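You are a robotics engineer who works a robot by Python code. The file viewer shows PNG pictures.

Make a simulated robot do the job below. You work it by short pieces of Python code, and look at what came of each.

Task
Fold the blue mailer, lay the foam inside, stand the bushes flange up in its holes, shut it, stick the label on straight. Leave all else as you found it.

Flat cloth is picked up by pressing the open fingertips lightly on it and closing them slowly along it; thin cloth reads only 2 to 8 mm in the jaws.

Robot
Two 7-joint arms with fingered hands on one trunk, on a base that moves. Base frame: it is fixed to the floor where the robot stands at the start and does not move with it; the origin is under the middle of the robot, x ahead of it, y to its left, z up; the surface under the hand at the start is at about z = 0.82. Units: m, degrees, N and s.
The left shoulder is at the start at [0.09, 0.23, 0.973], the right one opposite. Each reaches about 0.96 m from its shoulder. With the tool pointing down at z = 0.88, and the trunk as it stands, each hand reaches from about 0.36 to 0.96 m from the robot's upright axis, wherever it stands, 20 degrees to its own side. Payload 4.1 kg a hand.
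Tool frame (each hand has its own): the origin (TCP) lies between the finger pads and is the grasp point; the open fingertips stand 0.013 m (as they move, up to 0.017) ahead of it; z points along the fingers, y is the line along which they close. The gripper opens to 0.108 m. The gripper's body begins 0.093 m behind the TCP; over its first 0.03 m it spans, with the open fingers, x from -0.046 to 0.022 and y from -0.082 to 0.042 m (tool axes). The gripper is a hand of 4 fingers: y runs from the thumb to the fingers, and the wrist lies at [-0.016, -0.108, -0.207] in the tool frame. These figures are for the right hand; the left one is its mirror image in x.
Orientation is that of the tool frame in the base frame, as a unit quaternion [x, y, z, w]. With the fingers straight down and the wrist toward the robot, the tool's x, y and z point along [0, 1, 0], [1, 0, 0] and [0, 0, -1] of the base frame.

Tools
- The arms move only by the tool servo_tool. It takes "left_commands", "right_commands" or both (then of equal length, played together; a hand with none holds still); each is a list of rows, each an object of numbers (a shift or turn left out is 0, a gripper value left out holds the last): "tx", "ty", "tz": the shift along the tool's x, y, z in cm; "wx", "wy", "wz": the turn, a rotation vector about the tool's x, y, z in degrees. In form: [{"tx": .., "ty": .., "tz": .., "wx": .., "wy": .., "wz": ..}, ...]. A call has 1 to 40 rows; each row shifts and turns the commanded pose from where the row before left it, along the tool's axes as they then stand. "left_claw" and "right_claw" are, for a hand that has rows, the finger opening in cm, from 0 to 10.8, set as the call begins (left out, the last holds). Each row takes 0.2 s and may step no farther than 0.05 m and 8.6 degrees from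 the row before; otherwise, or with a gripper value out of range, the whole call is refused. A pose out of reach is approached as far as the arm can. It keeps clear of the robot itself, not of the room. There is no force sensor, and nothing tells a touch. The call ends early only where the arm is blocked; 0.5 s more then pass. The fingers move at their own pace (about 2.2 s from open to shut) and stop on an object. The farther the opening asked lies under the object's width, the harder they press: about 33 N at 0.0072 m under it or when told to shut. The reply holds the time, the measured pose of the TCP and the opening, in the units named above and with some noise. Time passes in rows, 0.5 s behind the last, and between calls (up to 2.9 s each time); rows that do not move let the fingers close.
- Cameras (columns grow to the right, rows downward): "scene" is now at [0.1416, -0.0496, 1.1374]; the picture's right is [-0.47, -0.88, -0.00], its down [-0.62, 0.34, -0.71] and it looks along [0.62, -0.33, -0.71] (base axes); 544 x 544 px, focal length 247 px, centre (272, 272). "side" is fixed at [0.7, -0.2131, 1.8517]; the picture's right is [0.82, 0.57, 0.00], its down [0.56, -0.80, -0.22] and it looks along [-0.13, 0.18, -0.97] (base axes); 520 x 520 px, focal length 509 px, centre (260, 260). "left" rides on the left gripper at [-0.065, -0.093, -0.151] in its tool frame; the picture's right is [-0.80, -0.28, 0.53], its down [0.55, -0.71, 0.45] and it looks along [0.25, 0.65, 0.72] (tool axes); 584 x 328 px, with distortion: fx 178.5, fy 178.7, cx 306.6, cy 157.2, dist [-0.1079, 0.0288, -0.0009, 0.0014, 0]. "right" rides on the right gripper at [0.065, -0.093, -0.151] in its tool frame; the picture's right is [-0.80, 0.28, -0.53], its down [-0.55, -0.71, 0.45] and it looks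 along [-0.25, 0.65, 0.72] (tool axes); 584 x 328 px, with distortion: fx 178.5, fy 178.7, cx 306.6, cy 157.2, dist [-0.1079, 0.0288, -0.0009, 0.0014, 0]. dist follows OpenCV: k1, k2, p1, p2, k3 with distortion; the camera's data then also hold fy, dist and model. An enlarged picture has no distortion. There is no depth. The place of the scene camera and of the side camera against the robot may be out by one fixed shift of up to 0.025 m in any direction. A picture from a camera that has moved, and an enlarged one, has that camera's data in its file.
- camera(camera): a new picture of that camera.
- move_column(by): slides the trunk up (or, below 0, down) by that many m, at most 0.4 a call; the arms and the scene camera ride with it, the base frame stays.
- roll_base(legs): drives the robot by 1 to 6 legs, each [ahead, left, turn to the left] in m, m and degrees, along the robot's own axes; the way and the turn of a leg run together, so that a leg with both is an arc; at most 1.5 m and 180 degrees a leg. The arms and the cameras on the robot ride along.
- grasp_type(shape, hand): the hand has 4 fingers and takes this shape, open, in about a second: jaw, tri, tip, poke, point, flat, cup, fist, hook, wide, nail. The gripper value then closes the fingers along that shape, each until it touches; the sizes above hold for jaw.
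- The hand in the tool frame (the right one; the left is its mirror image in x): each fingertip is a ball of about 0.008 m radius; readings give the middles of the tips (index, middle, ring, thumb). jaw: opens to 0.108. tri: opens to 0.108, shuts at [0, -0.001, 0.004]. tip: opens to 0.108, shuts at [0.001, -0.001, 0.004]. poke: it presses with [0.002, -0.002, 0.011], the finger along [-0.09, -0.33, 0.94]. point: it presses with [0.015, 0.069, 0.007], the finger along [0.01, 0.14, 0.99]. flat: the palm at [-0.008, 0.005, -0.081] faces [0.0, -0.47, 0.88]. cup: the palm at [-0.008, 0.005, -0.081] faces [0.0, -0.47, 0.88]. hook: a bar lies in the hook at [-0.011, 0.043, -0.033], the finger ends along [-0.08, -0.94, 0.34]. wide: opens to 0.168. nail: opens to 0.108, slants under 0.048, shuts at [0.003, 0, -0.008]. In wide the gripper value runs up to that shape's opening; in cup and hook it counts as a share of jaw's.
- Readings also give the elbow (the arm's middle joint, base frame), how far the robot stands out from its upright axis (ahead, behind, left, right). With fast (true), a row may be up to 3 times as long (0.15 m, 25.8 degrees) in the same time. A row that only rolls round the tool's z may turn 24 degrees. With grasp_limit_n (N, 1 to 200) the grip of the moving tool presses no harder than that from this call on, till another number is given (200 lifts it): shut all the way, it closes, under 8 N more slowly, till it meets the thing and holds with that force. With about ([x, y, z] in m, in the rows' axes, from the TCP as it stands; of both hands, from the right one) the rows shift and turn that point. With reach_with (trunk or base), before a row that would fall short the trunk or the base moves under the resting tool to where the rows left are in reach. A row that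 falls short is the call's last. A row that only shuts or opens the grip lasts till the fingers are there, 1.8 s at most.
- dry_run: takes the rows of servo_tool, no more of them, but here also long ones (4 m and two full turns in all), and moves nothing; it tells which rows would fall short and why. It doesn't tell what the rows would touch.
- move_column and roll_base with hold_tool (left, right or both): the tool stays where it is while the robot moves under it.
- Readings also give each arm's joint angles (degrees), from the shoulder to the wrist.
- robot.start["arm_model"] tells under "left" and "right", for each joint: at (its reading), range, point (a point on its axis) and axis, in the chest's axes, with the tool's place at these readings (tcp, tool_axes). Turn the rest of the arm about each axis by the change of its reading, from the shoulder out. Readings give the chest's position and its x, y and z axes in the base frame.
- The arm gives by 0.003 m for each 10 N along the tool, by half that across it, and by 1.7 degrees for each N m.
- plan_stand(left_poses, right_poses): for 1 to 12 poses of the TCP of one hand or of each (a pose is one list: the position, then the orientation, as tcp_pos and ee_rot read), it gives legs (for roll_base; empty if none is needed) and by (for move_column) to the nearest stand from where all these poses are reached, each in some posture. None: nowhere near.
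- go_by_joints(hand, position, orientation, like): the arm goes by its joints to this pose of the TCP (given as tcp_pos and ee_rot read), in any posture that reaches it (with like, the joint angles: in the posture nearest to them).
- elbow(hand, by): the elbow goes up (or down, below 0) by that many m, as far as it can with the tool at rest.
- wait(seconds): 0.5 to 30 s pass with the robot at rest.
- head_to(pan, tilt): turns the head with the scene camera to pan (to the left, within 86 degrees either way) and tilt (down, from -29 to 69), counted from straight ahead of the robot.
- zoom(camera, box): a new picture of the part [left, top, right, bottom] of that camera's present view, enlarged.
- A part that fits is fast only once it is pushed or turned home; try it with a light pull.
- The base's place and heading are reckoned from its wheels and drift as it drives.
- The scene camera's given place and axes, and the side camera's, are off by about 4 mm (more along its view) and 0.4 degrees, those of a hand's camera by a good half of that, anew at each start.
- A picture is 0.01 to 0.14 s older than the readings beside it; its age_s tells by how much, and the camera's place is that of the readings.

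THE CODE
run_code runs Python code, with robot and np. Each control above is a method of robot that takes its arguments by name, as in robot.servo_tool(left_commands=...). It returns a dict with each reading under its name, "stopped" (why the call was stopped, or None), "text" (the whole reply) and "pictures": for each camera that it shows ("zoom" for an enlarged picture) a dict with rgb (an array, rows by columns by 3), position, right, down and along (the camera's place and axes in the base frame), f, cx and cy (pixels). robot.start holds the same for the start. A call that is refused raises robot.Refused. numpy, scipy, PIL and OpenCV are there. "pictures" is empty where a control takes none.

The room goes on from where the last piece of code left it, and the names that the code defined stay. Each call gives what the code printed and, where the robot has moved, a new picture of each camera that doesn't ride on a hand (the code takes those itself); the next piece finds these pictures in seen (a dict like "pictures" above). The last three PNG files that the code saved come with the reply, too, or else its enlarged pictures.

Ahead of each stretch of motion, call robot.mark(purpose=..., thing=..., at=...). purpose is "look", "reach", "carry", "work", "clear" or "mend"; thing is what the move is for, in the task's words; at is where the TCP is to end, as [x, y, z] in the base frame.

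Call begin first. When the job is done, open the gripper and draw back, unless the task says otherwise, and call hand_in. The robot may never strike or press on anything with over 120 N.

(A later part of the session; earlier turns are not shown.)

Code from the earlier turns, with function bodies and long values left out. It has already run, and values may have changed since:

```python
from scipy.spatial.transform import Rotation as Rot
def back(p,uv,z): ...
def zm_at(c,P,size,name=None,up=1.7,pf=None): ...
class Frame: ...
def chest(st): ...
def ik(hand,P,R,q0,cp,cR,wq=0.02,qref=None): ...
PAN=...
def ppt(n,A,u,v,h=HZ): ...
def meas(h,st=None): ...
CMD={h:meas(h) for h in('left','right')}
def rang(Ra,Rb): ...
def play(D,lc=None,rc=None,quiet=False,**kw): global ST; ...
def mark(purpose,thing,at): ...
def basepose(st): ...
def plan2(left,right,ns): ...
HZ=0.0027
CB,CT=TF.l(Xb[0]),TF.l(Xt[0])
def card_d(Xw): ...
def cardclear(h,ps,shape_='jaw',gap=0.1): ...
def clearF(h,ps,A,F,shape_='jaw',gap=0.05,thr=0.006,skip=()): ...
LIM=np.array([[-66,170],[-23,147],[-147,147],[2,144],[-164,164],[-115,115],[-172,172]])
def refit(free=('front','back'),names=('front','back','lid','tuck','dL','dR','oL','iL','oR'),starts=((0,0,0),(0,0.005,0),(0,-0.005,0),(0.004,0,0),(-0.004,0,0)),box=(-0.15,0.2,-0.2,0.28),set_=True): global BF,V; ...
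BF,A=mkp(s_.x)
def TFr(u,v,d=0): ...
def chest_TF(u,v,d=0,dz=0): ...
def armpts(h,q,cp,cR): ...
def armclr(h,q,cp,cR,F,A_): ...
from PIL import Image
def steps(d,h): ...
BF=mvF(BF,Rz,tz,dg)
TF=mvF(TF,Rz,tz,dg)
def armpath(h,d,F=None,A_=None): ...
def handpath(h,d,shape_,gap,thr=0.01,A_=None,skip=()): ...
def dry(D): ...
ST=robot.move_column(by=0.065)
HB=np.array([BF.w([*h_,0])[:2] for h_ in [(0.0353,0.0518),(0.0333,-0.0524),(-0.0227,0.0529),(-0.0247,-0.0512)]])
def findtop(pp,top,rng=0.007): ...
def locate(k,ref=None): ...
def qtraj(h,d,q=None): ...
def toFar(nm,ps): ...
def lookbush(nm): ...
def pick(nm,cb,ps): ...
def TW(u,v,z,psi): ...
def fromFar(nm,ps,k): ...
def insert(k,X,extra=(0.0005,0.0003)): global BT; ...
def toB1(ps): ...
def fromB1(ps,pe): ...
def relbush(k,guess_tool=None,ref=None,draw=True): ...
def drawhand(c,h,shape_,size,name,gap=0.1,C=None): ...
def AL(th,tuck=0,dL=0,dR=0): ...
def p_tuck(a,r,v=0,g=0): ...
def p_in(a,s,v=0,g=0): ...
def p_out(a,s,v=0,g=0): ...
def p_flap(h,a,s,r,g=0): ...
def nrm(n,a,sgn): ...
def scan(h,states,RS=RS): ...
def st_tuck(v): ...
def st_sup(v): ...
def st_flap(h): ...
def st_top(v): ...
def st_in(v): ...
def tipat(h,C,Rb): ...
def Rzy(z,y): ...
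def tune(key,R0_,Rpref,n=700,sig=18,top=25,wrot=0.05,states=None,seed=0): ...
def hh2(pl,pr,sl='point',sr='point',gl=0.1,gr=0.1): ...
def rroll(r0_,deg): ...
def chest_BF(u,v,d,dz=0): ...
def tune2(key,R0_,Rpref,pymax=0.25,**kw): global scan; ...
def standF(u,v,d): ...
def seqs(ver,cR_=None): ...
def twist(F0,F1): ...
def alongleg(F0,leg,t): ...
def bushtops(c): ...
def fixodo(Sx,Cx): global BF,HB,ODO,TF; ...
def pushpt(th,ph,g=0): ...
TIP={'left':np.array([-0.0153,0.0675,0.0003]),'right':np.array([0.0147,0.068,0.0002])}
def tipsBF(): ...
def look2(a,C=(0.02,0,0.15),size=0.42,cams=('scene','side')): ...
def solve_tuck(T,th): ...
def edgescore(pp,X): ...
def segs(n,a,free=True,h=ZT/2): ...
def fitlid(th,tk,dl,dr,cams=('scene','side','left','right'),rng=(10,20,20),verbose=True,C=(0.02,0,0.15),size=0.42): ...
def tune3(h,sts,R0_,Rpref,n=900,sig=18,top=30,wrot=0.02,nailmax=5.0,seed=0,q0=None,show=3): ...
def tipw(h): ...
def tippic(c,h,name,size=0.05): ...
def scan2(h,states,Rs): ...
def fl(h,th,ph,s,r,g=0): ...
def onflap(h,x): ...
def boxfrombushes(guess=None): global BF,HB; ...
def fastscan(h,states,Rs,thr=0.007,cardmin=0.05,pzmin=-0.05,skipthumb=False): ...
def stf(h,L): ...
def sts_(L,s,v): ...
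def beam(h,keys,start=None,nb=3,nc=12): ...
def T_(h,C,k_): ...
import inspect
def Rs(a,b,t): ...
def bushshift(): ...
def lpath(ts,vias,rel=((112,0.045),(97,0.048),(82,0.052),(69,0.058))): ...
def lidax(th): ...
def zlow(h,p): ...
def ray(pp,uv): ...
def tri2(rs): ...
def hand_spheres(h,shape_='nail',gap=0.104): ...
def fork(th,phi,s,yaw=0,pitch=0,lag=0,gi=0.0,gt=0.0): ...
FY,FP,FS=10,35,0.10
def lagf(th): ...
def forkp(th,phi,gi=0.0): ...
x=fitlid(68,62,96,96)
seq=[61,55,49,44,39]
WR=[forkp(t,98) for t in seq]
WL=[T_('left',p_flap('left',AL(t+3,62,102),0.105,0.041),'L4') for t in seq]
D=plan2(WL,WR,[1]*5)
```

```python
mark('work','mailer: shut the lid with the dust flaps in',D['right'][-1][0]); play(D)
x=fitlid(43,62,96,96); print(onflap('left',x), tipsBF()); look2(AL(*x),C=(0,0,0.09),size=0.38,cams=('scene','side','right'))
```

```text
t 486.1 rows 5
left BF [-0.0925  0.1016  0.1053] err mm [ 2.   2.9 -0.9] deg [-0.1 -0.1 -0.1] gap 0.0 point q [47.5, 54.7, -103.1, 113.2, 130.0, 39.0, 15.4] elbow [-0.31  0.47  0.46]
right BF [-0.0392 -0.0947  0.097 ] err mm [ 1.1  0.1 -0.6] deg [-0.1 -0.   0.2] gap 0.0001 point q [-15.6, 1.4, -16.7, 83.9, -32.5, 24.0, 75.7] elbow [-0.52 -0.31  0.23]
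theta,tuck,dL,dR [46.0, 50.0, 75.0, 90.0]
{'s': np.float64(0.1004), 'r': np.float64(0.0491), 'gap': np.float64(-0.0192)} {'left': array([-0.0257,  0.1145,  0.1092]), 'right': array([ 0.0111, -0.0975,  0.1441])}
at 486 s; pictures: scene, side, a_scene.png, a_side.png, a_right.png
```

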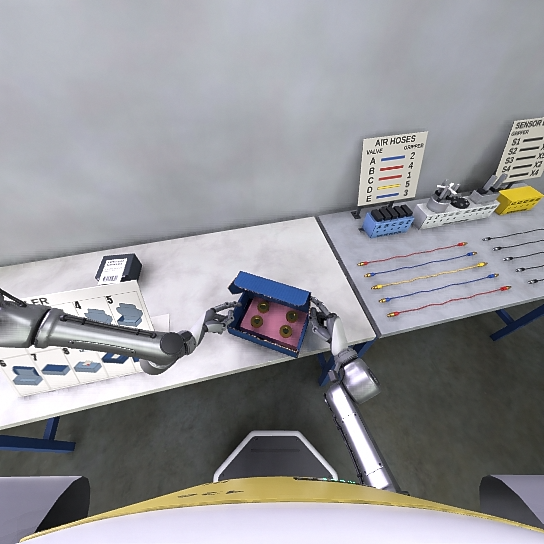

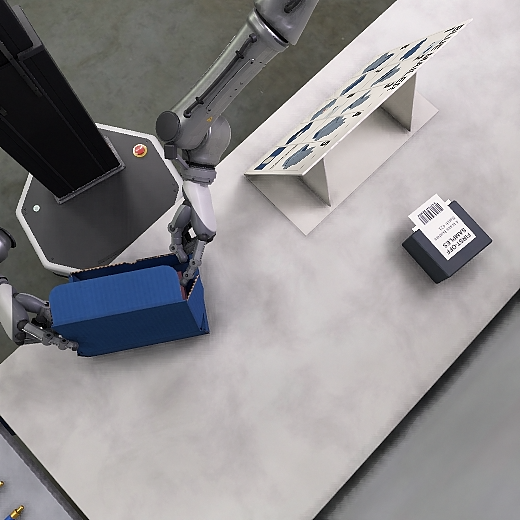

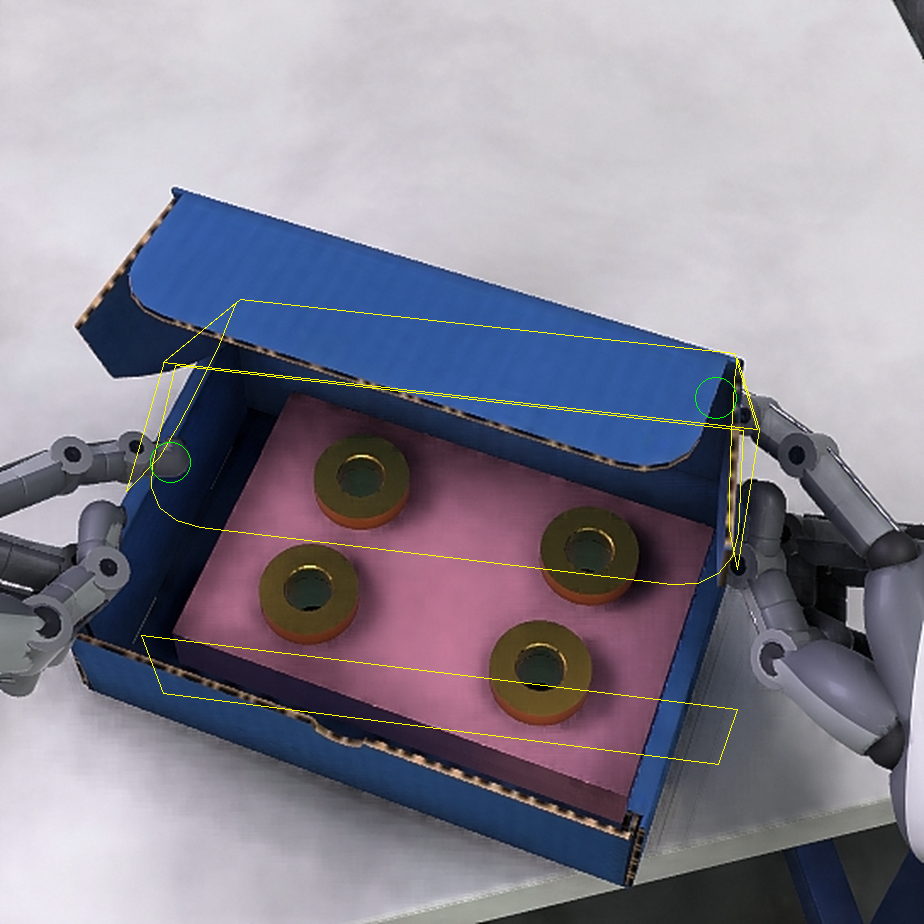

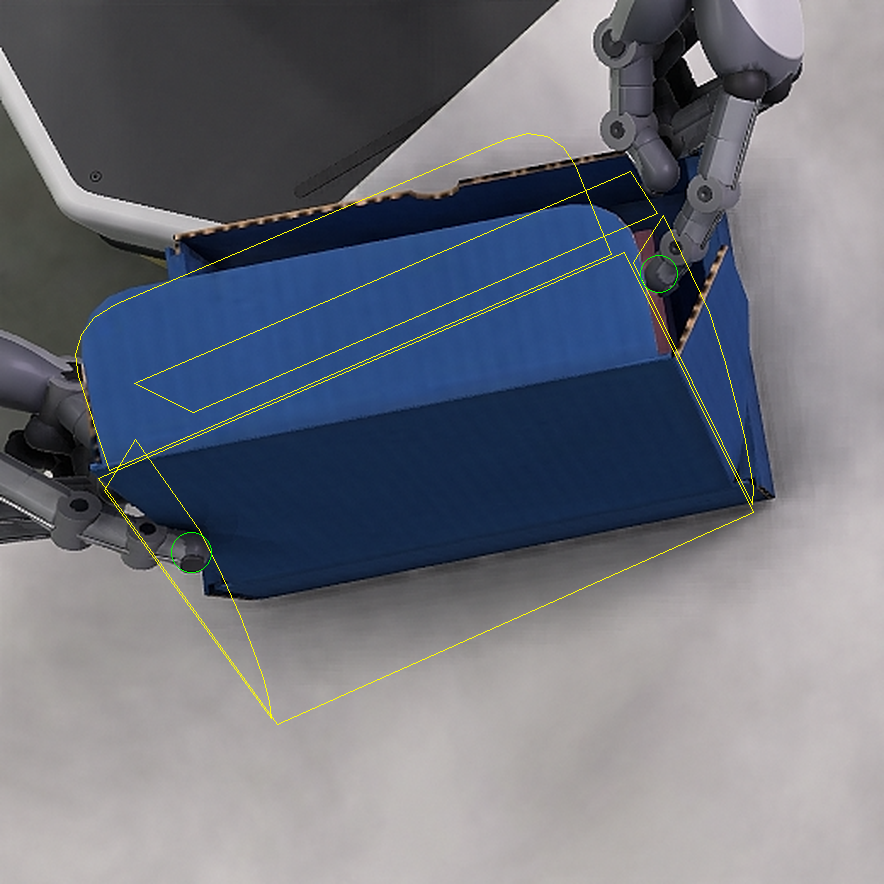

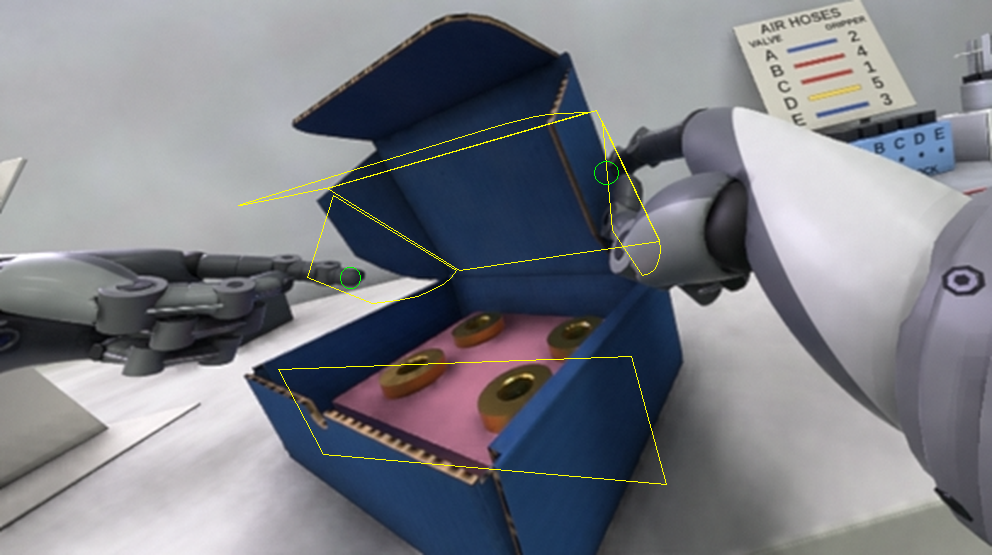

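```python
pp=zm_at('scene',BF.w([0,0,0.09]),0.38); k=1.7
G=np.array([back(pp,np.array(uv)/k,0.82+0.0427)[0][:2] if np.ndim(back(pp,np.array(uv)/k,0.82+0.0427))>1 else back(pp,np.array(uv)/k,0.82+0.0427)[:2] for uv in ((362,477),(589,551),(309,589),(540,667))]); print(G,HB)
BF_prev=BF; boxfrombushes(G)
print('box in TF',TF.l(BF.o),BF.deg-TF.deg,[TF.l(BF.w([a,b,0]))[:2].round(3) for a in(-0.08,0.08) for b in(0.124,-0.124)])
x=fitlid(68,62,65,85,rng=(12,14,20)); print(tipsBF()); look2(AL(*x),C=(0,0,0.1),size=0.38,cams=('scene','side','left'))
for h in('left','right'): print(h,clearF(h,meas(h),AL(*x),BF,'point',0.1,0.012))
```

```text
[[ 0.4872 -0.2239]
 [ 0.4158 -0.2991]
 [ 0.4463 -0.1835]
 [ 0.3763 -0.2577]] [[ 0.5068 -0.2286]
 [ 0.4517 -0.317 ]
 [ 0.4575 -0.1979]
 [ 0.4036 -0.2857]]
moved -12.0 [-29.1   1.6   0. ] res 0.0012
box in TF [-0.0616 -0.0033  0.    ] -33.231523455025865 [array([-0.061,  0.144]), array([-0.196, -0.063]), array([0.073, 0.057]), array([-0.063, -0.151])]
theta,tuck,dL,dR [71.0, 59.5, 54.0, 97.0]
{'left': array([-0.02  ,  0.1102,  0.1092]), 'right': array([ 0.0602, -0.0895,  0.1441])}
left []
right [('index', 'lid', -8), ('index', 'dR', -6), ('thumb', 'dR', 0), ('tipball', 'lid', -6)]
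at 486 s; pictures: a_scene.png, a_side.png, a_left.png
```

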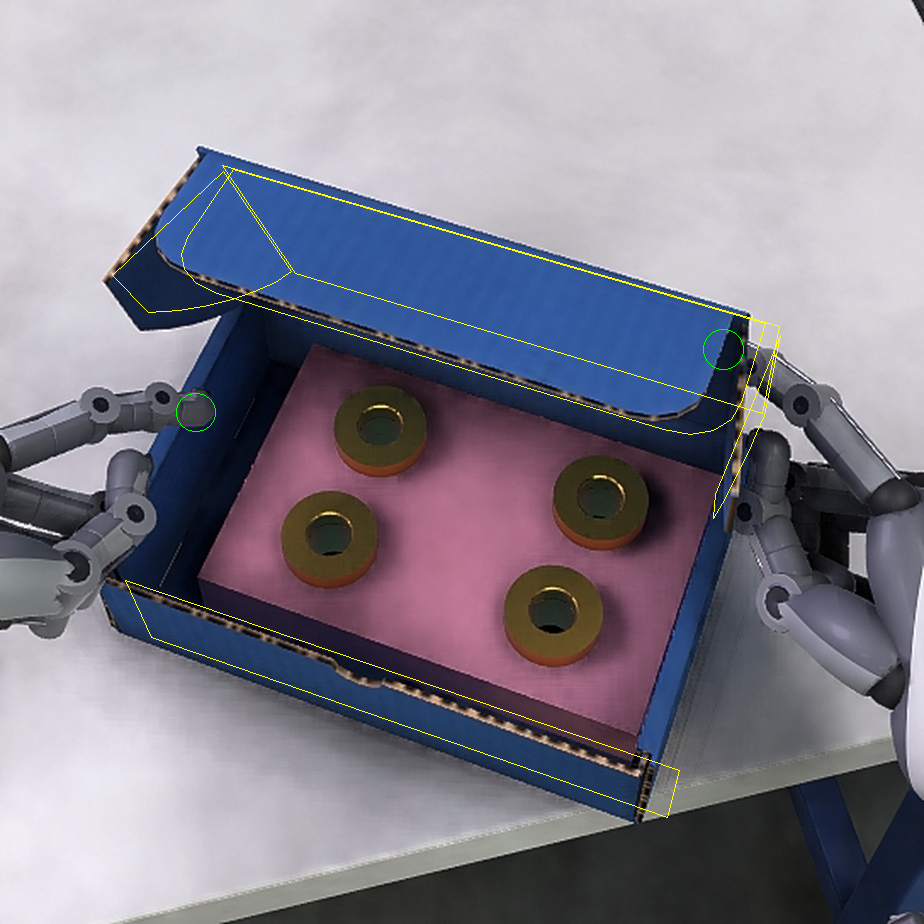

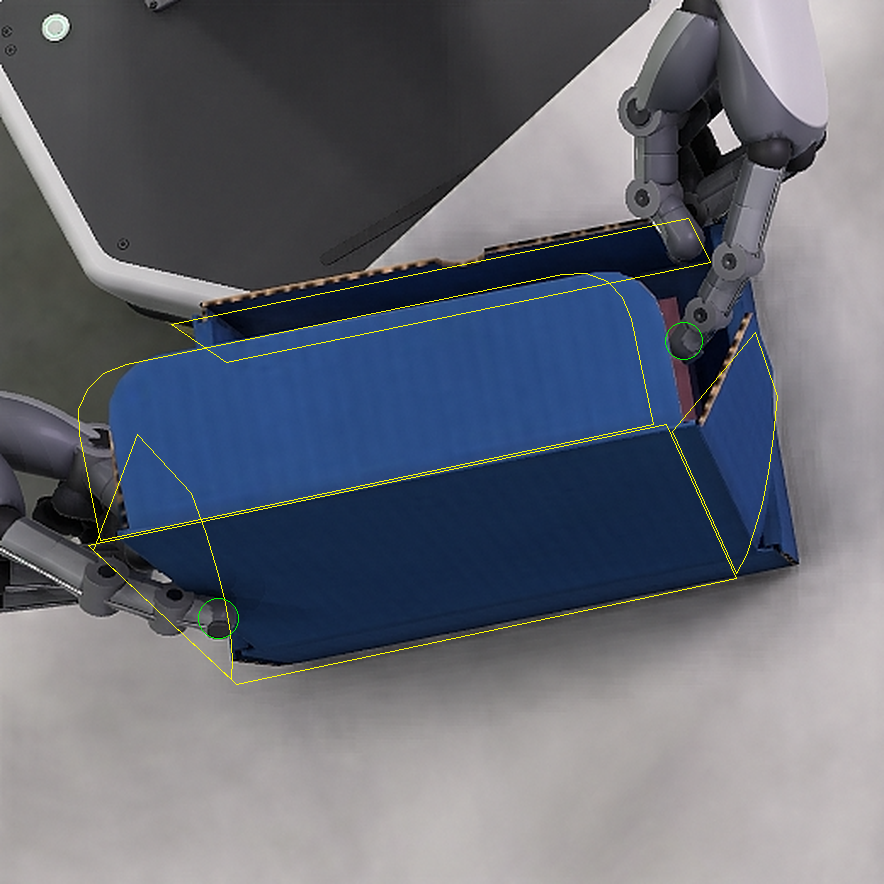

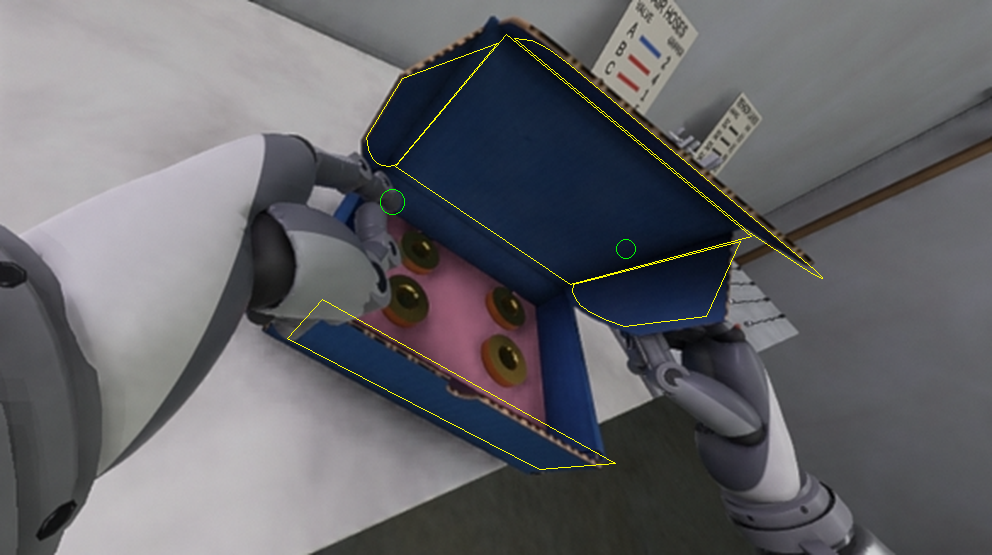

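```python
PZ={}
for c,C,sz in (('scene',(0,0.01,0.05),0.33),('right',(0,-0.03,0.06),0.36),('left',(0,0,0.06),0.36)):
    pp=zm_at(c,BF.w(C),sz); PZ[c]=pp; a=(np.clip((pp['rgb']/255.)**0.65,0,1)*255).astype(np.uint8); im=Image.fromarray(a); k=2.0
    im.resize((int(im.width*k),int(im.height*k)),Image.LANCZOS).save('z_%s.png'%c)
```

```text
at 486 s; pictures: z_scene.png, z_right.png, z_left.png
```

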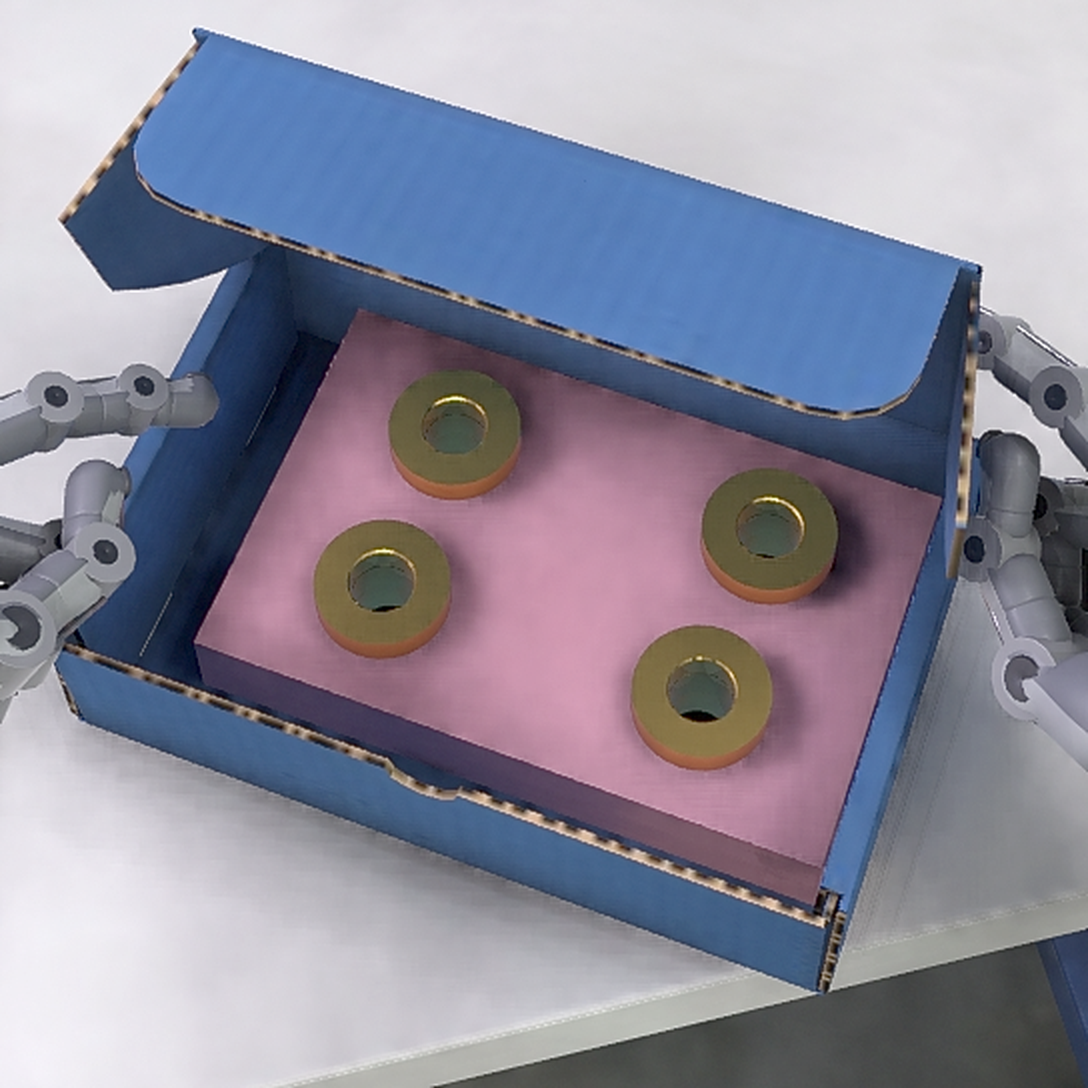

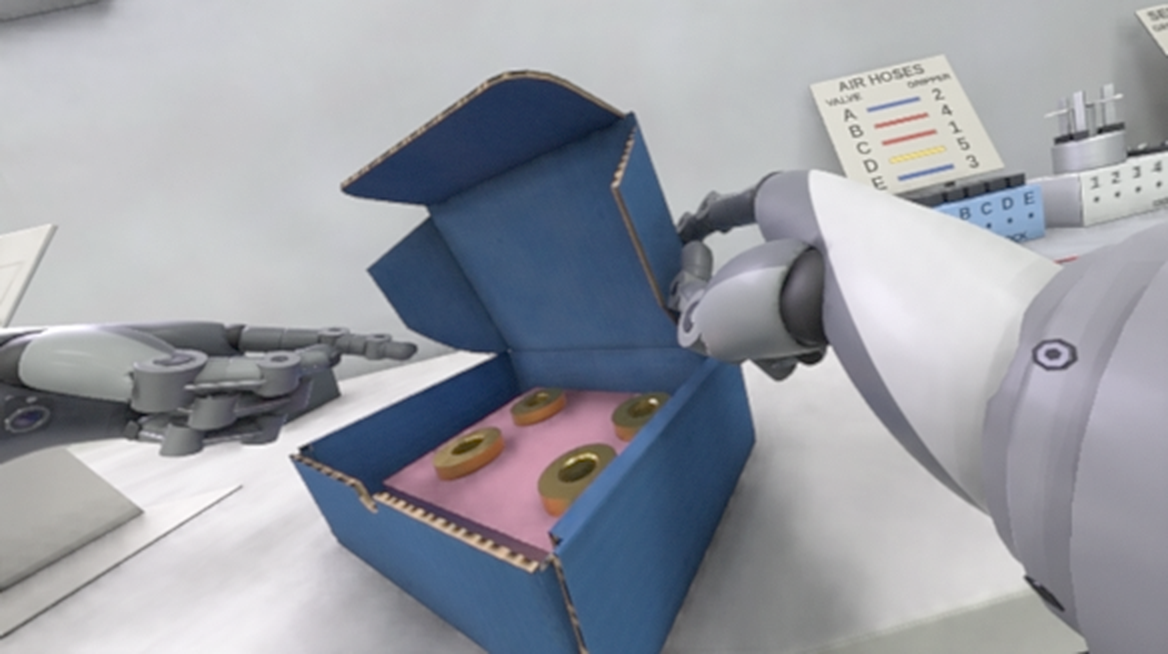

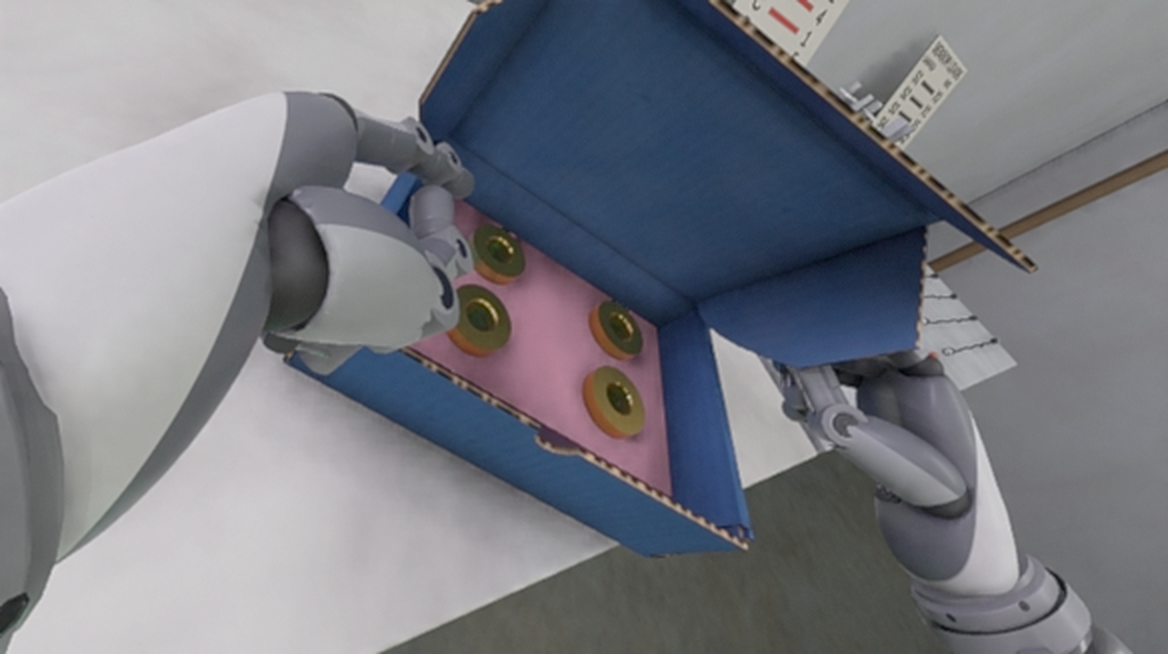

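```python
BF_bush=BF
def trayedges():
    a=AL(90); E=[]
    f=lambda n,x,y,h: ppt(n,a,x,y,h)
    P=PAN['front'][3]; return P
print(PAN['front'],PAN['oR'],PAN['sR'],PAN['iR'],PAN['back'],sep='\n'); print(HZ)
o=BF.w([-0.003,0.012,0]); BF=Frame(o[0],o[1],BF.deg)
A_keep=dict(A); A.update(lid=180-72-A['back'],tuck=61,dL=63,dR=92)
F_,a_=refit(free=('lid','tuck','dL','dR'),starts=((0,0,0),(0,0.003,0),(0,-0.003,0),(0.003,0,0),(-0.003,0,0)),set_=False); A.clear(); A.update(A_keep); BF=F_
print('theta',180-a_['lid']-a_['back'],'TF',TF.l(BF.o),BF.deg-TF.deg,'bushes',[BF.l([*h_,0.86])[:2].round(4) for h_ in HB])
look2(a_,C=(0,0,0.1),size=0.38,cams=('scene','side','right'))
```

```text
('floor', (-0.0767, 0), (-1, 0), [(-0.0767, -0.118), (-0.1455, -0.118), (-0.1455, 0.118), (-0.0767, 0.118)])
('floor', (0, -0.121), (0, -1), [(-0.078, -0.121), (0.078, -0.121), (0.078, -0.19), (-0.078, -0.19)])
('oR', (0, -0.19), (0, -1), [(-0.074, -0.19), (0.074, -0.19), (0.074, -0.1967), (-0.074, -0.1967)])
('sR', (0, -0.1967), (0, -1), [(-0.074, -0.1967), (0.074, -0.1967), (0.0708, -0.2637), (0.055, -0.2637), (0.053, -0.2667), (0.027, -0.2667), (0.026, -0.2637), (-0.026, -0.2637), (-0.027, -0.2667), (-0.053, -0.2667), (-0.055, -0.2637), (-0.0708, -0.2637)])
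('floor', (0.0767, 0), (1, 0), [(0.0767, -0.118), (0.1455, -0.118), (0.1455, 0.118), (0.0767, 0.118)])
0.0027
pose [ 0.4325 -0.226 ] -44.01 vs BF [-0.0014  0.0005] mad 0.67 {'lid': ((19.0), 144), 'tuck': ((62.8), 60), 'dL': ((68.4), 56), 'dR': ((144.7), 30)} [(378, [-1.4, 0.5]), (369, [-1.5, 0.5]), (355, [-1.4, 0.5]), (353, [-1.4, 0.6]), (345, [-1.4, 0.5])]
theta 73.47010685384953 TF [-0.0584  0.0096  0.    ] -34.35693547976329 bushes [array([0.0379, 0.0399]), array([ 0.0381, -0.0643]), array([-0.0201,  0.0398]), array([-0.0193, -0.0633])]
at 486 s; pictures: a_scene.png, a_side.png, a_right.png
```

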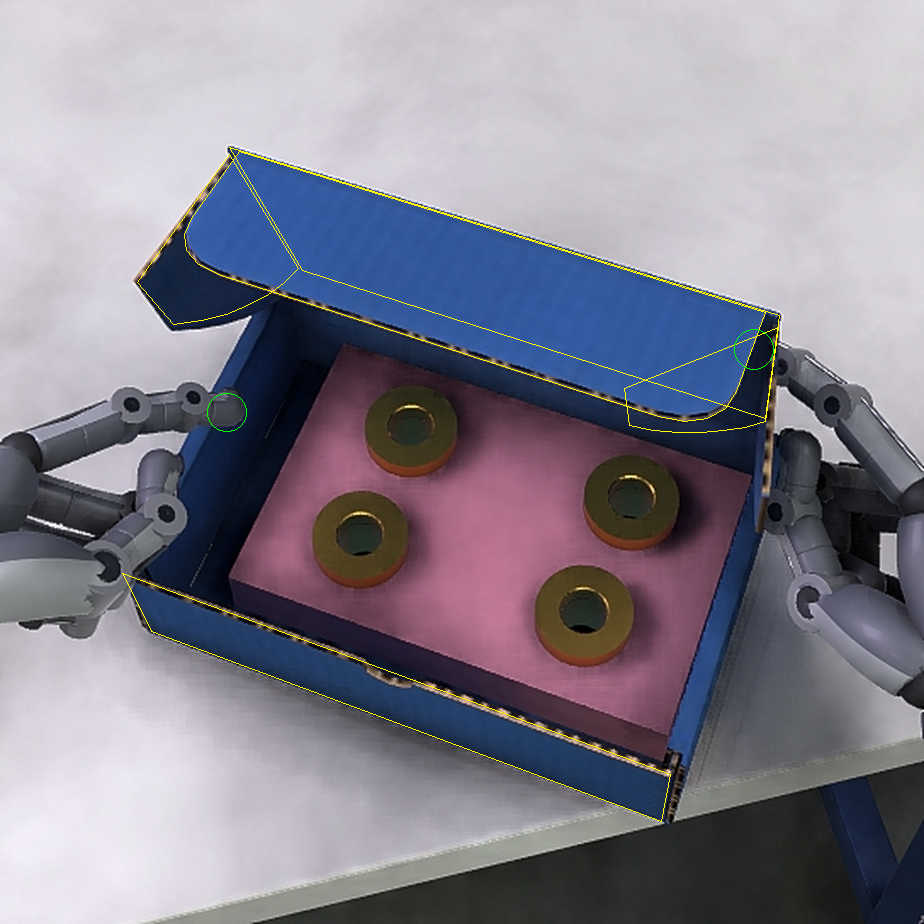

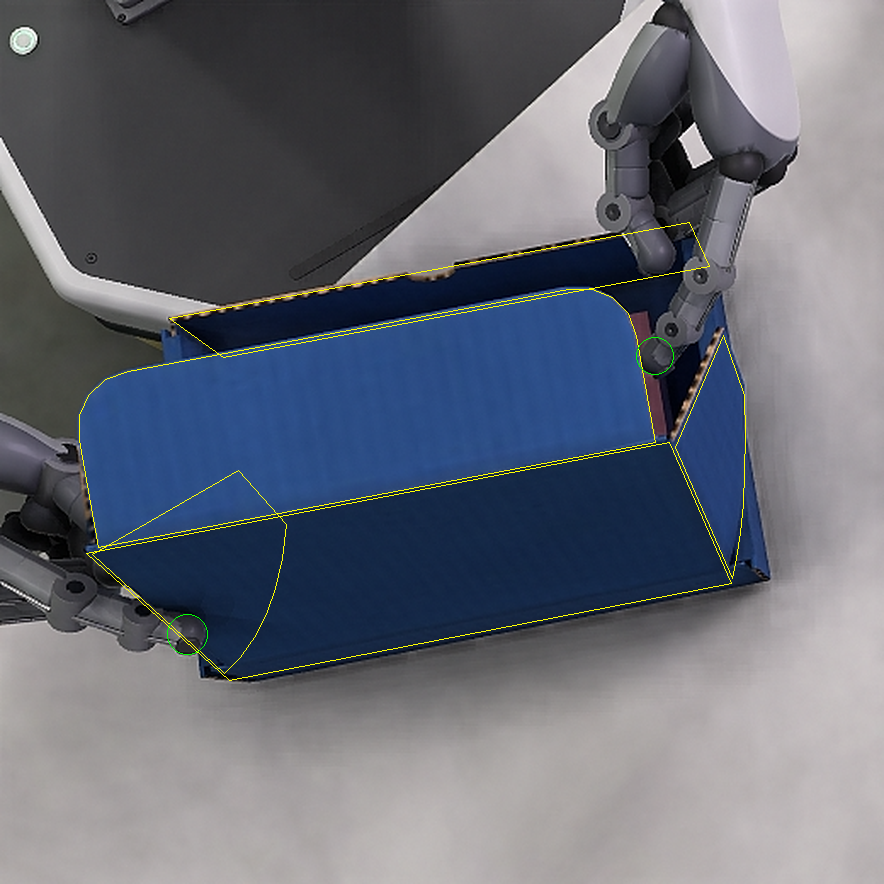

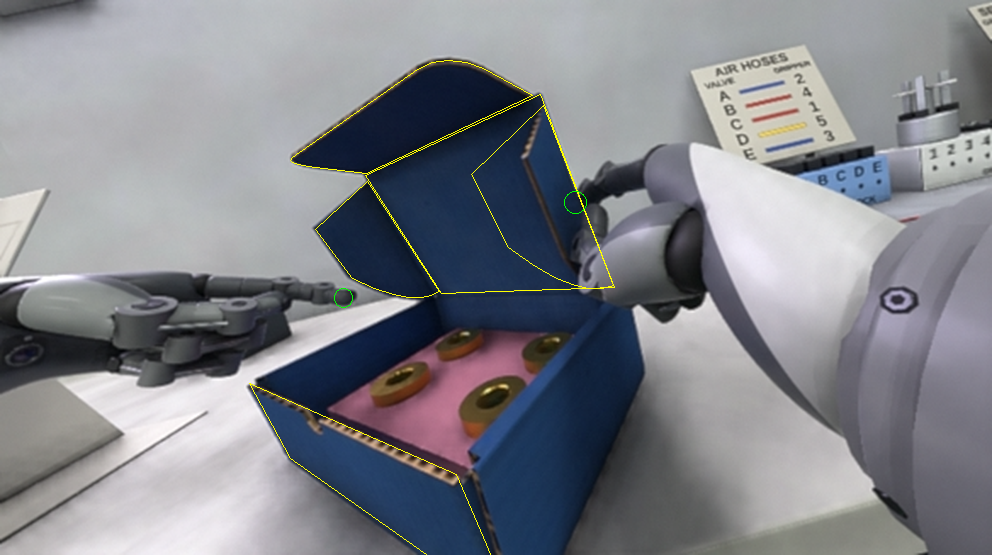

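```python
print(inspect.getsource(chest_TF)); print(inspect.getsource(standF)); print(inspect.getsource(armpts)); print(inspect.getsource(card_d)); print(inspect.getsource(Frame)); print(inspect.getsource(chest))
print({k:v for k,v in ST.items() if 'base' in k or 'chest' in k or 'trunk' in k or 'column' in k}); print(TF.o,TF.deg, TF.l([-0.060,-0.039,0.82]))
```

```text
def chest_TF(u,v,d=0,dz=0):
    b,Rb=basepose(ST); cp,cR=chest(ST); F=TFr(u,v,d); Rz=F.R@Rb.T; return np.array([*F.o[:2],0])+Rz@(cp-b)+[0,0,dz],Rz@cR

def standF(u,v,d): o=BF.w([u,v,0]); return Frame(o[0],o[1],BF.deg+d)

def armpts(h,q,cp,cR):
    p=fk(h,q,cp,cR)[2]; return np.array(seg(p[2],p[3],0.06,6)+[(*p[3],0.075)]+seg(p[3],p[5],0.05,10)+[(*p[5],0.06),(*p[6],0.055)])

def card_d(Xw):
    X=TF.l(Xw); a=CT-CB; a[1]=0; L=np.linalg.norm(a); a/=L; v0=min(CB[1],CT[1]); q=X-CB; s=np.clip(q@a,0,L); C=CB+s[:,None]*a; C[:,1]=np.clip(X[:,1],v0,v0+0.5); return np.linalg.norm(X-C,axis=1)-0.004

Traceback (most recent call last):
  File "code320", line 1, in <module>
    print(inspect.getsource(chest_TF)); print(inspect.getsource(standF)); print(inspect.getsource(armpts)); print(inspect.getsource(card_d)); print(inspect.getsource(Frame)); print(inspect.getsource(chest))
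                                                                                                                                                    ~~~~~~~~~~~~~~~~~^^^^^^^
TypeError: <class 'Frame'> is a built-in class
at 486 s; pictures: none, as the robot has not moved
```

```python
b,Rb_=basepose(ST); print('base TF',TF.l([*b[:2],0.82]),np.degrees(np.arctan2(Rb_[1,0],Rb_[0,0]))-TF.deg, 'chest',TF.l(chest(ST)[0])); print(CB,CT)
MV=np.diag([1,-1,1.]); MX=np.diag([-1,1,1.])
import functools
@functools.lru_cache(None)
def forkB(th,phi,s,yaw,pitch,lag,gi=0.0,gt=0.0):
    p,info,a=fork(th,phi,s,yaw,pitch,lag,gi,gt); return BF.l(p[0]),BF.R.T@p[1]
def forkH(h,F,*a,**k):
    P,R=forkB(*a,**k)
    if h=='left': P=MV@P; R=MV@R@MX
    return F.w(P),F.R@R
THS=((88,-8),(75,0),(60,5),(50,10),(42,15))
def evalfork(F,cpR,yaw,pitch,s=0.115,q0=None):
    out={}
    for h in('left','right'):
        q=np.array(ST[h+'_joint angles'] if q0 is None else q0[h]); r=[]
        for th,lag in THS:
            p=forkH(h,F,th,97,s,yaw,pitch,lag); q,e1,e2=ik(h,p[0],p[1],q,*cpR); m=np.minimum(q-LIM[:,0],LIM[:,1]-q)
            r.append((e1+e2,m.min(),min(armclr(h,q,*cpR,F,AL(th,62,97,97))[0],cardclear(h,p,'point',0.1)),q.round(0)))
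        out[h]=(round(max(x[0] for x in r),1),round(min(x[1] for x in r)),min(x[2] for x in r),r[0][3].astype(int).tolist(),r[-1][3].astype(int).tolist())
    return out
cpR=chest(ST)
for u,v,d in ((-0.02,-0.02,-20),(-0.02,-0.02,-13),(-0.01,-0.03,-5),(0.0,-0.03,0),(0.02,-0.03,-13)):
    o=evalfork(TFr(u,v,d),cpR,10,35); print((u,v,d)); [print('   ',h,o[h]) for h in o]
```

```text
base TF [-0.5754  0.1113  0.    ] -13.451525396025547 chest [-0.5712  0.1133  0.6049]
[-0.1211  0.3563  0.0039] [0.0284 0.352  0.2647]
(-0.02, -0.02, -20)
    left (np.float64(0.0), 33, 33, [60, 50, -102, 103, 131, 36, 8], [43, 46, -105, 98, 98, 60, 8])
    right (np.float64(0.0), 31, 454, [2, 25, -36, 102, -6, -20, 90], [-13, 8, -24, 88, -17, 18, 67])
(-0.02, -0.02, -13)
    left (np.float64(0.0), 24, 68, [60, 50, -103, 107, 140, 45, 2], [42, 44, -106, 102, 106, 67, 0])
    right (np.float64(0.0), 39, 456, [9, 33, -43, 98, -2, -13, 95], [-8, 16, -28, 86, -13, 20, 70])
(-0.01, -0.03, -5)
    left (np.float64(0.0), 17, 98, [59, 48, -101, 109, 147, 54, -3], [43, 40, -106, 104, 115, 75, -7])
    right (np.float64(0.0), 46, 468, [20, 40, -53, 89, -5, -1, 107], [0, 23, -33, 79, -12, 27, 78])
(0.0, -0.03, 0)
    left (np.float64(0.0), 14, 109, [58, 47, -100, 110, 150, 59, -5], [43, 38, -106, 104, 119, 81, -10])
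    right (np.float64(0.0), 47, 469, [26, 40, -57, 81, -12, 7, 118], [5, 24, -34, 72, -15, 32, 84])
(0.02, -0.03, -13)
    left (np.float64(0.0), 25, 50, [61, 48, -102, 101, 139, 40, 5], [45, 42, -104, 97, 108, 64, 4])
    right (np.float64(0.0), 39, 467, [15, 33, -44, 91, 0, -11, 97], [-2, 16, -28, 81, -11, 20, 71])
at 486 s; pictures: none, as the robot has not moved
```

```python
FB=[BF.l([*h_,0.86])[:2] for h_ in HB]; bush=np.array([*FB[3],0.0437]); F1=TFr(-0.003,-0.018,-12)
print('cur right z,y',(BF.R.T@CMD['right'][1])[:,2].round(2),(BF.R.T@CMD['right'][1])[:,1].round(2),'left',(BF.R.T@CMD['left'][1])[:,2].round(2),(BF.R.T@CMD['left'][1])[:,1].round(2))
def tipF(h,F,C,Rb): R=F.R@Rb; return (F.w(C)-R@TIP[h],R)
AO=AL(86,62,65,65); res=[]
for tilt in (0,12,22,32):
  for az in ((0,) if tilt==0 else range(0,360,45)):
    for yy in range(-90,91,15):
        z=np.array([np.sin(np.radians(tilt))*np.cos(np.radians(az)),np.sin(np.radians(tilt))*np.sin(np.radians(az)),-np.cos(np.radians(tilt))]); Rb=Rzy(z,[np.cos(np.radians(yy)),np.sin(np.radians(yy)),0])
        p0=tipF('right',BF,bush,Rb); c=clearF('right',p0,AO,BF,'point',0.1,0.03,('floor',)); cm=min([x[2] for x in c]+[30])
        if cm<9: continue
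        q,e1,e2=ik('right',*p0,np.array(ST['right_joint angles']),*cpR); p1=tipF('right',F1,bush+[0,0.012,0],Rb); q1,e3,e4=ik('right',*p1,q,*cpR)
        m=min(np.minimum(x-LIM[:,0],LIM[:,1]-x).min() for x in(q,q1))
        if e1+e2+e3+e4<1: res.append((round(rang(CMD['right'][1],p0[1])),tilt,az,yy,cm,round(m),q.round(0).tolist(),q1.round(0).tolist()))
res.sort(); [print(r) for r in res[:25]]; print(len(res))
```

```text
cur right z,y [ 0.24  0.88 -0.4 ] [0.84 0.02 0.54] left [ 0.4  -0.81 -0.44] [ 0.86  0.5  -0.14]
(71, 12, 180, 15, 9, 12, [-11.0, -11.0, -32.0, 105.0, -25.0, -78.0, 31.0], [5.0, -1.0, -25.0, 100.0, -0.0, -79.0, 12.0])
(75, 12, 180, 0, 10, 2, [-13.0, -21.0, -30.0, 98.0, -40.0, -78.0, 42.0], [3.0, -11.0, -23.0, 96.0, -18.0, -79.0, 21.0])
(76, 22, 180, 15, 10, 17, [-3.0, -6.0, -31.0, 107.0, -11.0, -90.0, 34.0], [12.0, 2.0, -25.0, 96.0, 9.0, -89.0, 15.0])
(77, 12, 225, 15, 10, 2, [-14.0, -21.0, -29.0, 99.0, -41.0, -74.0, 25.0], [2.0, -10.0, -22.0, 97.0, -17.0, -76.0, 4.0])
(77, 12, 225, 30, 10, 21, [-6.0, -2.0, -38.0, 107.0, -18.0, -81.0, 24.0], [9.0, 8.0, -32.0, 100.0, 6.0, -78.0, 4.0])
(80, 22, 180, 0, 17, 2, [-6.0, -21.0, -25.0, 99.0, -31.0, -90.0, 39.0], [10.0, -12.0, -19.0, 92.0, -13.0, -91.0, 20.0])
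(81, 12, 135, -30, 10, 2, [-7.0, -21.0, -34.0, 89.0, -45.0, -88.0, 81.0], [4.0, -12.0, -30.0, 90.0, -28.0, -83.0, 60.0])
(81, 12, 180, -15, 11, 2, [-7.0, -21.0, -33.0, 91.0, -45.0, -87.0, 63.0], [4.0, -12.0, -28.0, 91.0, -28.0, -83.0, 42.0])
(82, 22, 135, -30, 16, 2, [-6.0, -21.0, -30.0, 95.0, -35.0, -90.0, 75.0], [7.0, -12.0, -24.0, 92.0, -17.0, -89.0, 54.0])
(83, 32, 135, -30, 11, 2, [-5.0, -21.0, -24.0, 101.0, -24.0, -93.0, 68.0], [11.0, -12.0, -17.0, 93.0, -7.0, -95.0, 50.0])
(86, 22, 225, 30, 21, 13, [-2.0, -10.0, -31.0, 102.0, -20.0, -93.0, 17.0], [13.0, -2.0, -26.0, 94.0, -1.0, -90.0, -2.0])
(87, 22, 225, 15, 19, 2, [-6.0, -21.0, -28.0, 95.0, -39.0, -89.0, 26.0], [8.0, -12.0, -23.0, 91.0, -22.0, -86.0, 6.0])
(87, 22, 225, 45, 16, 24, [11.0, 16.0, -47.0, 110.0, 12.0, -91.0, 29.0], [24.0, 20.0, -44.0, 96.0, 31.0, -83.0, 4.0])
(87, 32, 180, 0, 18, 2, [2.0, -21.0, -20.0, 97.0, -23.0, -101.0, 37.0], [17.0, -12.0, -15.0, 86.0, -8.0, -100.0, 20.0])
(88, 22, 180, -15, 22, 2, [-0.0, -21.0, -29.0, 91.0, -36.0, -98.0, 59.0], [11.0, -13.0, -25.0, 87.0, -21.0, -94.0, 40.0])
(88, 22, 270, 30, 11, 2, [-14.0, -21.0, -30.0, 96.0, -48.0, -72.0, 11.0], [1.0, -10.0, -25.0, 95.0, -23.0, -72.0, -10.0])
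(89, 12, 180, -30, 13, 2, [0.0, -21.0, -35.0, 82.0, -44.0, -98.0, 82.0], [9.0, -12.0, -33.0, 84.0, -32.0, -90.0, 62.0])
(90, 22, 225, 0, 14, 2, [-2.0, -21.0, -32.0, 87.0, -45.0, -94.0, 46.0], [8.0, -12.0, -29.0, 87.0, -31.0, -88.0, 26.0])
(91, 22, 270, 45, 16, 19, [-4.0, -4.0, -39.0, 104.0, -25.0, -84.0, 8.0], [10.0, 5.0, -33.0, 98.0, -2.0, -79.0, -12.0])
(92, 12, 135, -45, 13, 2, [2.0, -21.0, -35.0, 81.0, -40.0, -100.0, 99.0], [10.0, -12.0, -33.0, 82.0, -29.0, -93.0, 79.0])
(92, 22, 90, -60, 10, 2, [-2.0, -21.0, -34.0, 86.0, -39.0, -94.0, 114.0], [8.0, -12.0, -31.0, 87.0, -25.0, -89.0, 93.0])
(94, 22, 135, -45, 23, 2, [3.0, -21.0, -30.0, 88.0, -32.0, -102.0, 93.0], [13.0, -13.0, -27.0, 85.0, -20.0, -98.0, 73.0])
(95, 22, 225, -15, 11, 2, [4.0, -21.0, -35.0, 78.0, -46.0, -102.0, 66.0], [11.0, -12.0, -35.0, 80.0, -36.0, -93.0, 46.0])
(95, 22, 270, 60, 13, 27, [10.0, 16.0, -51.0, 109.0, 2.0, -88.0, 15.0], [22.0, 22.0, -48.0, 99.0, 23.0, -77.0, -8.0])
(95, 32, 180, -15, 29, 2, [7.0, -21.0, -23.0, 88.0, -27.0, -108.0, 58.0], [19.0, -13.0, -21.0, 81.0, -15.0, -103.0, 40.0])
43
at 486 s; pictures: none, as the robot has not moved
```

```python
def Rbore(tilt,az,yy):
    z=np.array([np.sin(np.radians(tilt))*np.cos(np.radians(az)),np.sin(np.radians(tilt))*np.sin(np.radians(az)),-np.cos(np.radians(tilt))]); return Rzy(z,[np.cos(np.radians(yy)),np.sin(np.radians(yy)),0])
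RB=Rbore(17,218,33); R0=BF.R.T@CMD['right'][1]; C0=BF.l(CMD['right'][0]+CMD['right'][1]@TIP['right']); print(C0)
print(clearF('right',T_('right',bush,RB),AO,BF,'point',0.1,0.025,('floor',)))
WR=[T_('right',np.array(c),Rs(R0,RB,t)) for c,t in (((0.086,-0.112,0.150),0.04),((0.092,-0.15,0.158),0.12),((0.035,-0.178,0.165),0.35),((-0.022,-0.135,0.15),0.7),((-0.022,-0.072,0.11),0.97),(bush+[0,0,0.022],1))]
DR=plan2(None,WR,[2,2,3,4,3,2])['right']
print(dry({'right':DR}),armpath('right',DR,A_=AO)); print(handpath('right',DR,'point',0.1,0.008,AO,('floor',)),[zlow('right',p)[0] for p in DR])
RL0=BF.R.T@CMD['left'][1]; print(BF.l(CMD['left'][0]+CMD['left'][1]@TIP['left']))
for dz in (0,10,20,30):
    Rl=Rot.from_euler('z',dz,degrees=True).as_matrix()@RL0
    WL=[T_('left',np.array(c),Rs(RL0,Rl,t)) for c,t in (((-0.035,0.138,0.098),0.5),((-0.045,0.147,0.058),1))]
    DL=plan2(WL,None,[3,3])['left']; print(dz,armpath('left',DL,A_=AO),handpath('left',DL,'point',0.1,0.012,AO),zlow('left',DL[-1]))
```

```text
[ 0.0664 -0.1015  0.1449]
[('thumb', 'front', 24), ('thumb', 'eFR', 24), ('thumb', 'oR', 25), ('thumb', 'sR', 18), ('thumb', 'iR', 17), ('curled', 'eFR', 20), ('curled', 'oR', 19), ('curled', 'sR', 14), ('curled', 'iR', 15), ('palm', 'dR', 24)]
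every row is in reach {'card': 394, 'lid': 49, 'margin': (11, 4), 'err': np.float64(0.0), 'q': [27.0, 31.0, -72.0, 117.0, 15.0, -87.0, 70.0], 'steps': (np.float64(0.0301), np.float64(7.2)), 'n': 16}
([(0, [('index', 'lid', -6), ('index', 'dR', -8), ('thumb', 'dR', -7), ('curled', 'dR', 8), ('tipball', 'lid', -8), ('tipball', 'dR', -3)]), (1, [('index', 'lid', 3), ('index', 'dR', 2), ('thumb', 'dR', 3), ('tipball', 'lid', 0), ('tipball', 'dR', 2)])], 365) [np.float64(0.068), np.float64(0.078), np.float64(0.095), np.float64(0.113), np.float64(0.125), np.float64(0.136), np.float64(0.146), np.float64(0.154), np.float64(0.152), np.float64(0.148), np.float64(0.142), np.float64(0.132), np.float64(0.118), np.float64(0.102), np.float64(0.084), np.float64(0.058)]
[-0.0178  0.0946  0.1102]
0 {'card': 16, 'lid': 190, 'margin': (31, 4), 'err': np.float64(0.0), 'q': [40.0, 56.0, -102.0, 104.0, 112.0, 36.0, 28.0], 'steps': (np.float64(0.0203), np.float64(0.0)), 'n': 6} ([], 35) (np.float64(0.035), array([-0.11,  0.18]))
10 {'card': 48, 'lid': 191, 'margin': (30, 4), 'err': np.float64(0.0), 'q': [39.0, 53.0, -101.0, 107.0, 126.0, 46.0, 19.0], 'steps': (np.float64(0.0184), np.float64(1.7)), 'n': 6} ([], 60) (np.float64(0.035), array([-0.11,  0.17]))
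20 {'card': 67, 'lid': 192, 'margin': (29, 5), 'err': np.float64(0.0), 'q': [38.0, 50.0, -100.0, 109.0, 135.0, 56.0, 14.0], 'steps': (np.float64(0.017), np.float64(3.3)), 'n': 6} ([(5, [('thumb', 'front', 10), ('thumb', 'eFL', 10), ('thumb', 'oL', 11)])], 79) (np.float64(0.035), array([-0.11,  0.16]))
30 {'card': 75, 'lid': 192, 'margin': (23, 5), 'err': np.float64(0.0), 'q': [36.0, 46.0, -97.0, 109.0, 141.0, 67.0, 11.0], 'steps': (np.float64(0.0173), np.float64(5.0)), 'n': 6} ([(5, [('thumb', 'front', 2), ('thumb', 'eFL', 3), ('thumb', 'oL', 4), ('thumb', 'sL', 9)])], 89) (np.float64(0.035), array([-0.12,  0.15]))
at 486 s; pictures: scene, side
```

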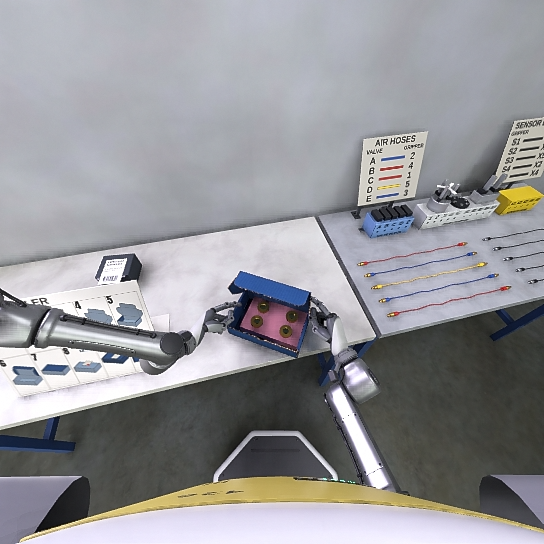

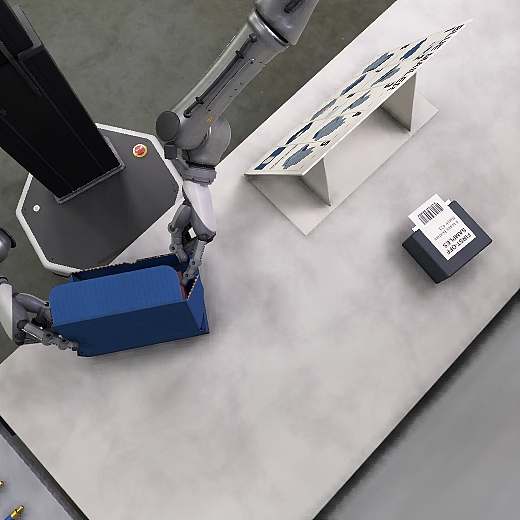

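```python
RLw=Rot.from_euler('z',12,degrees=True).as_matrix()@RL0
WL=[T_('left',np.array(c),Rs(RL0,RLw,t)) for c,t in (((-0.03,0.14,0.1),0.6),((-0.04,0.147,0.06),1))]
DL=plan2(WL,None,[4,4])['left']; D={'left':DL+[DL[-1]]*(len(DR)-len(DL)),'right':DR}
mark('mend','mailer and foam: slide them back from the edge',DR[-1][0]); play(D)
A_keep=dict(A)
def boxfit(th=86,tk=62,dl=65,dr=65,free=('lid',),names=('front','back','lid','tuck','dL','oL','iL','oR'),guess=None,starts=((0,0,0),(0,0.003,0),(0,-0.003,0),(0.003,0,0),(-0.003,0,0))):
    global BF
    if guess is not None: BF=guess
    A.update(lid=180-th-A['back'],tuck=tk,dL=dl,dR=dr)
    try: F_,a_=refit(free=free,names=names,starts=starts,set_=False)
    finally: A.clear(); A.update(A_keep)
    BF=F_; print('theta',round(180-a_['lid']-a_['back'],1),'TF',TF.l(BF.o)[:2],round(BF.deg-TF.deg,1)); return a_
a_=boxfit(); bushshift(); print(tipsBF()); look2(a_,C=(0,0,0.1),size=0.38,cams=('scene','side','right'))
```

```text
t 489.7 rows 16
left BF [-0.095   0.1108  0.0553] err mm [ 0.8  4.7 -0.7] deg [ 0.1 -0.1 -0.1] gap 0.0 point q [39.5, 52.9, -101.3, 107.5, 128.0, 47.4, 18.9] elbow [-0.4   0.37  0.42]
right BF [-0.0653 -0.1098  0.0848] err mm [ 0.8  0.7 -1.3] deg [ 0.1 -0.2  0.1] gap 0.1037 point q [31.7, 33.2, -77.6, 117.1, 17.0, -85.0, 75.6] elbow [-0.08 -0.48  0.33]
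pose [ 0.4332 -0.2264] -43.81 vs BF [0.0008 0.0002] mad 0.33 {'lid': ((11.6), 125)} [(293, [0.8, 0.2]), (276, [0.7, 0.3]), (266, [0.7, 0.3]), (246, [0.7, 0.3]), (200, [0.7, 0.4])]
theta 80.9 TF [-0.0577  0.0094] -34.2
[0.037 0.04  0.04 ] 59 [-0.1  0.6  0. ]
[ 0.037 -0.065  0.04 ] 39 [11.1 -1.3  0. ]
[-0.021  0.04   0.04 ] 60 [0.  0.3 0. ]
[-0.02  -0.063  0.04 ] 49 [2.9 1.3 0. ]
{'left': array([-0.0394,  0.1521,  0.0589]), 'right': array([-0.0206, -0.0628,  0.064 ])}
at 490 s; pictures: scene, side, a_scene.png, a_side.png, a_right.png
```

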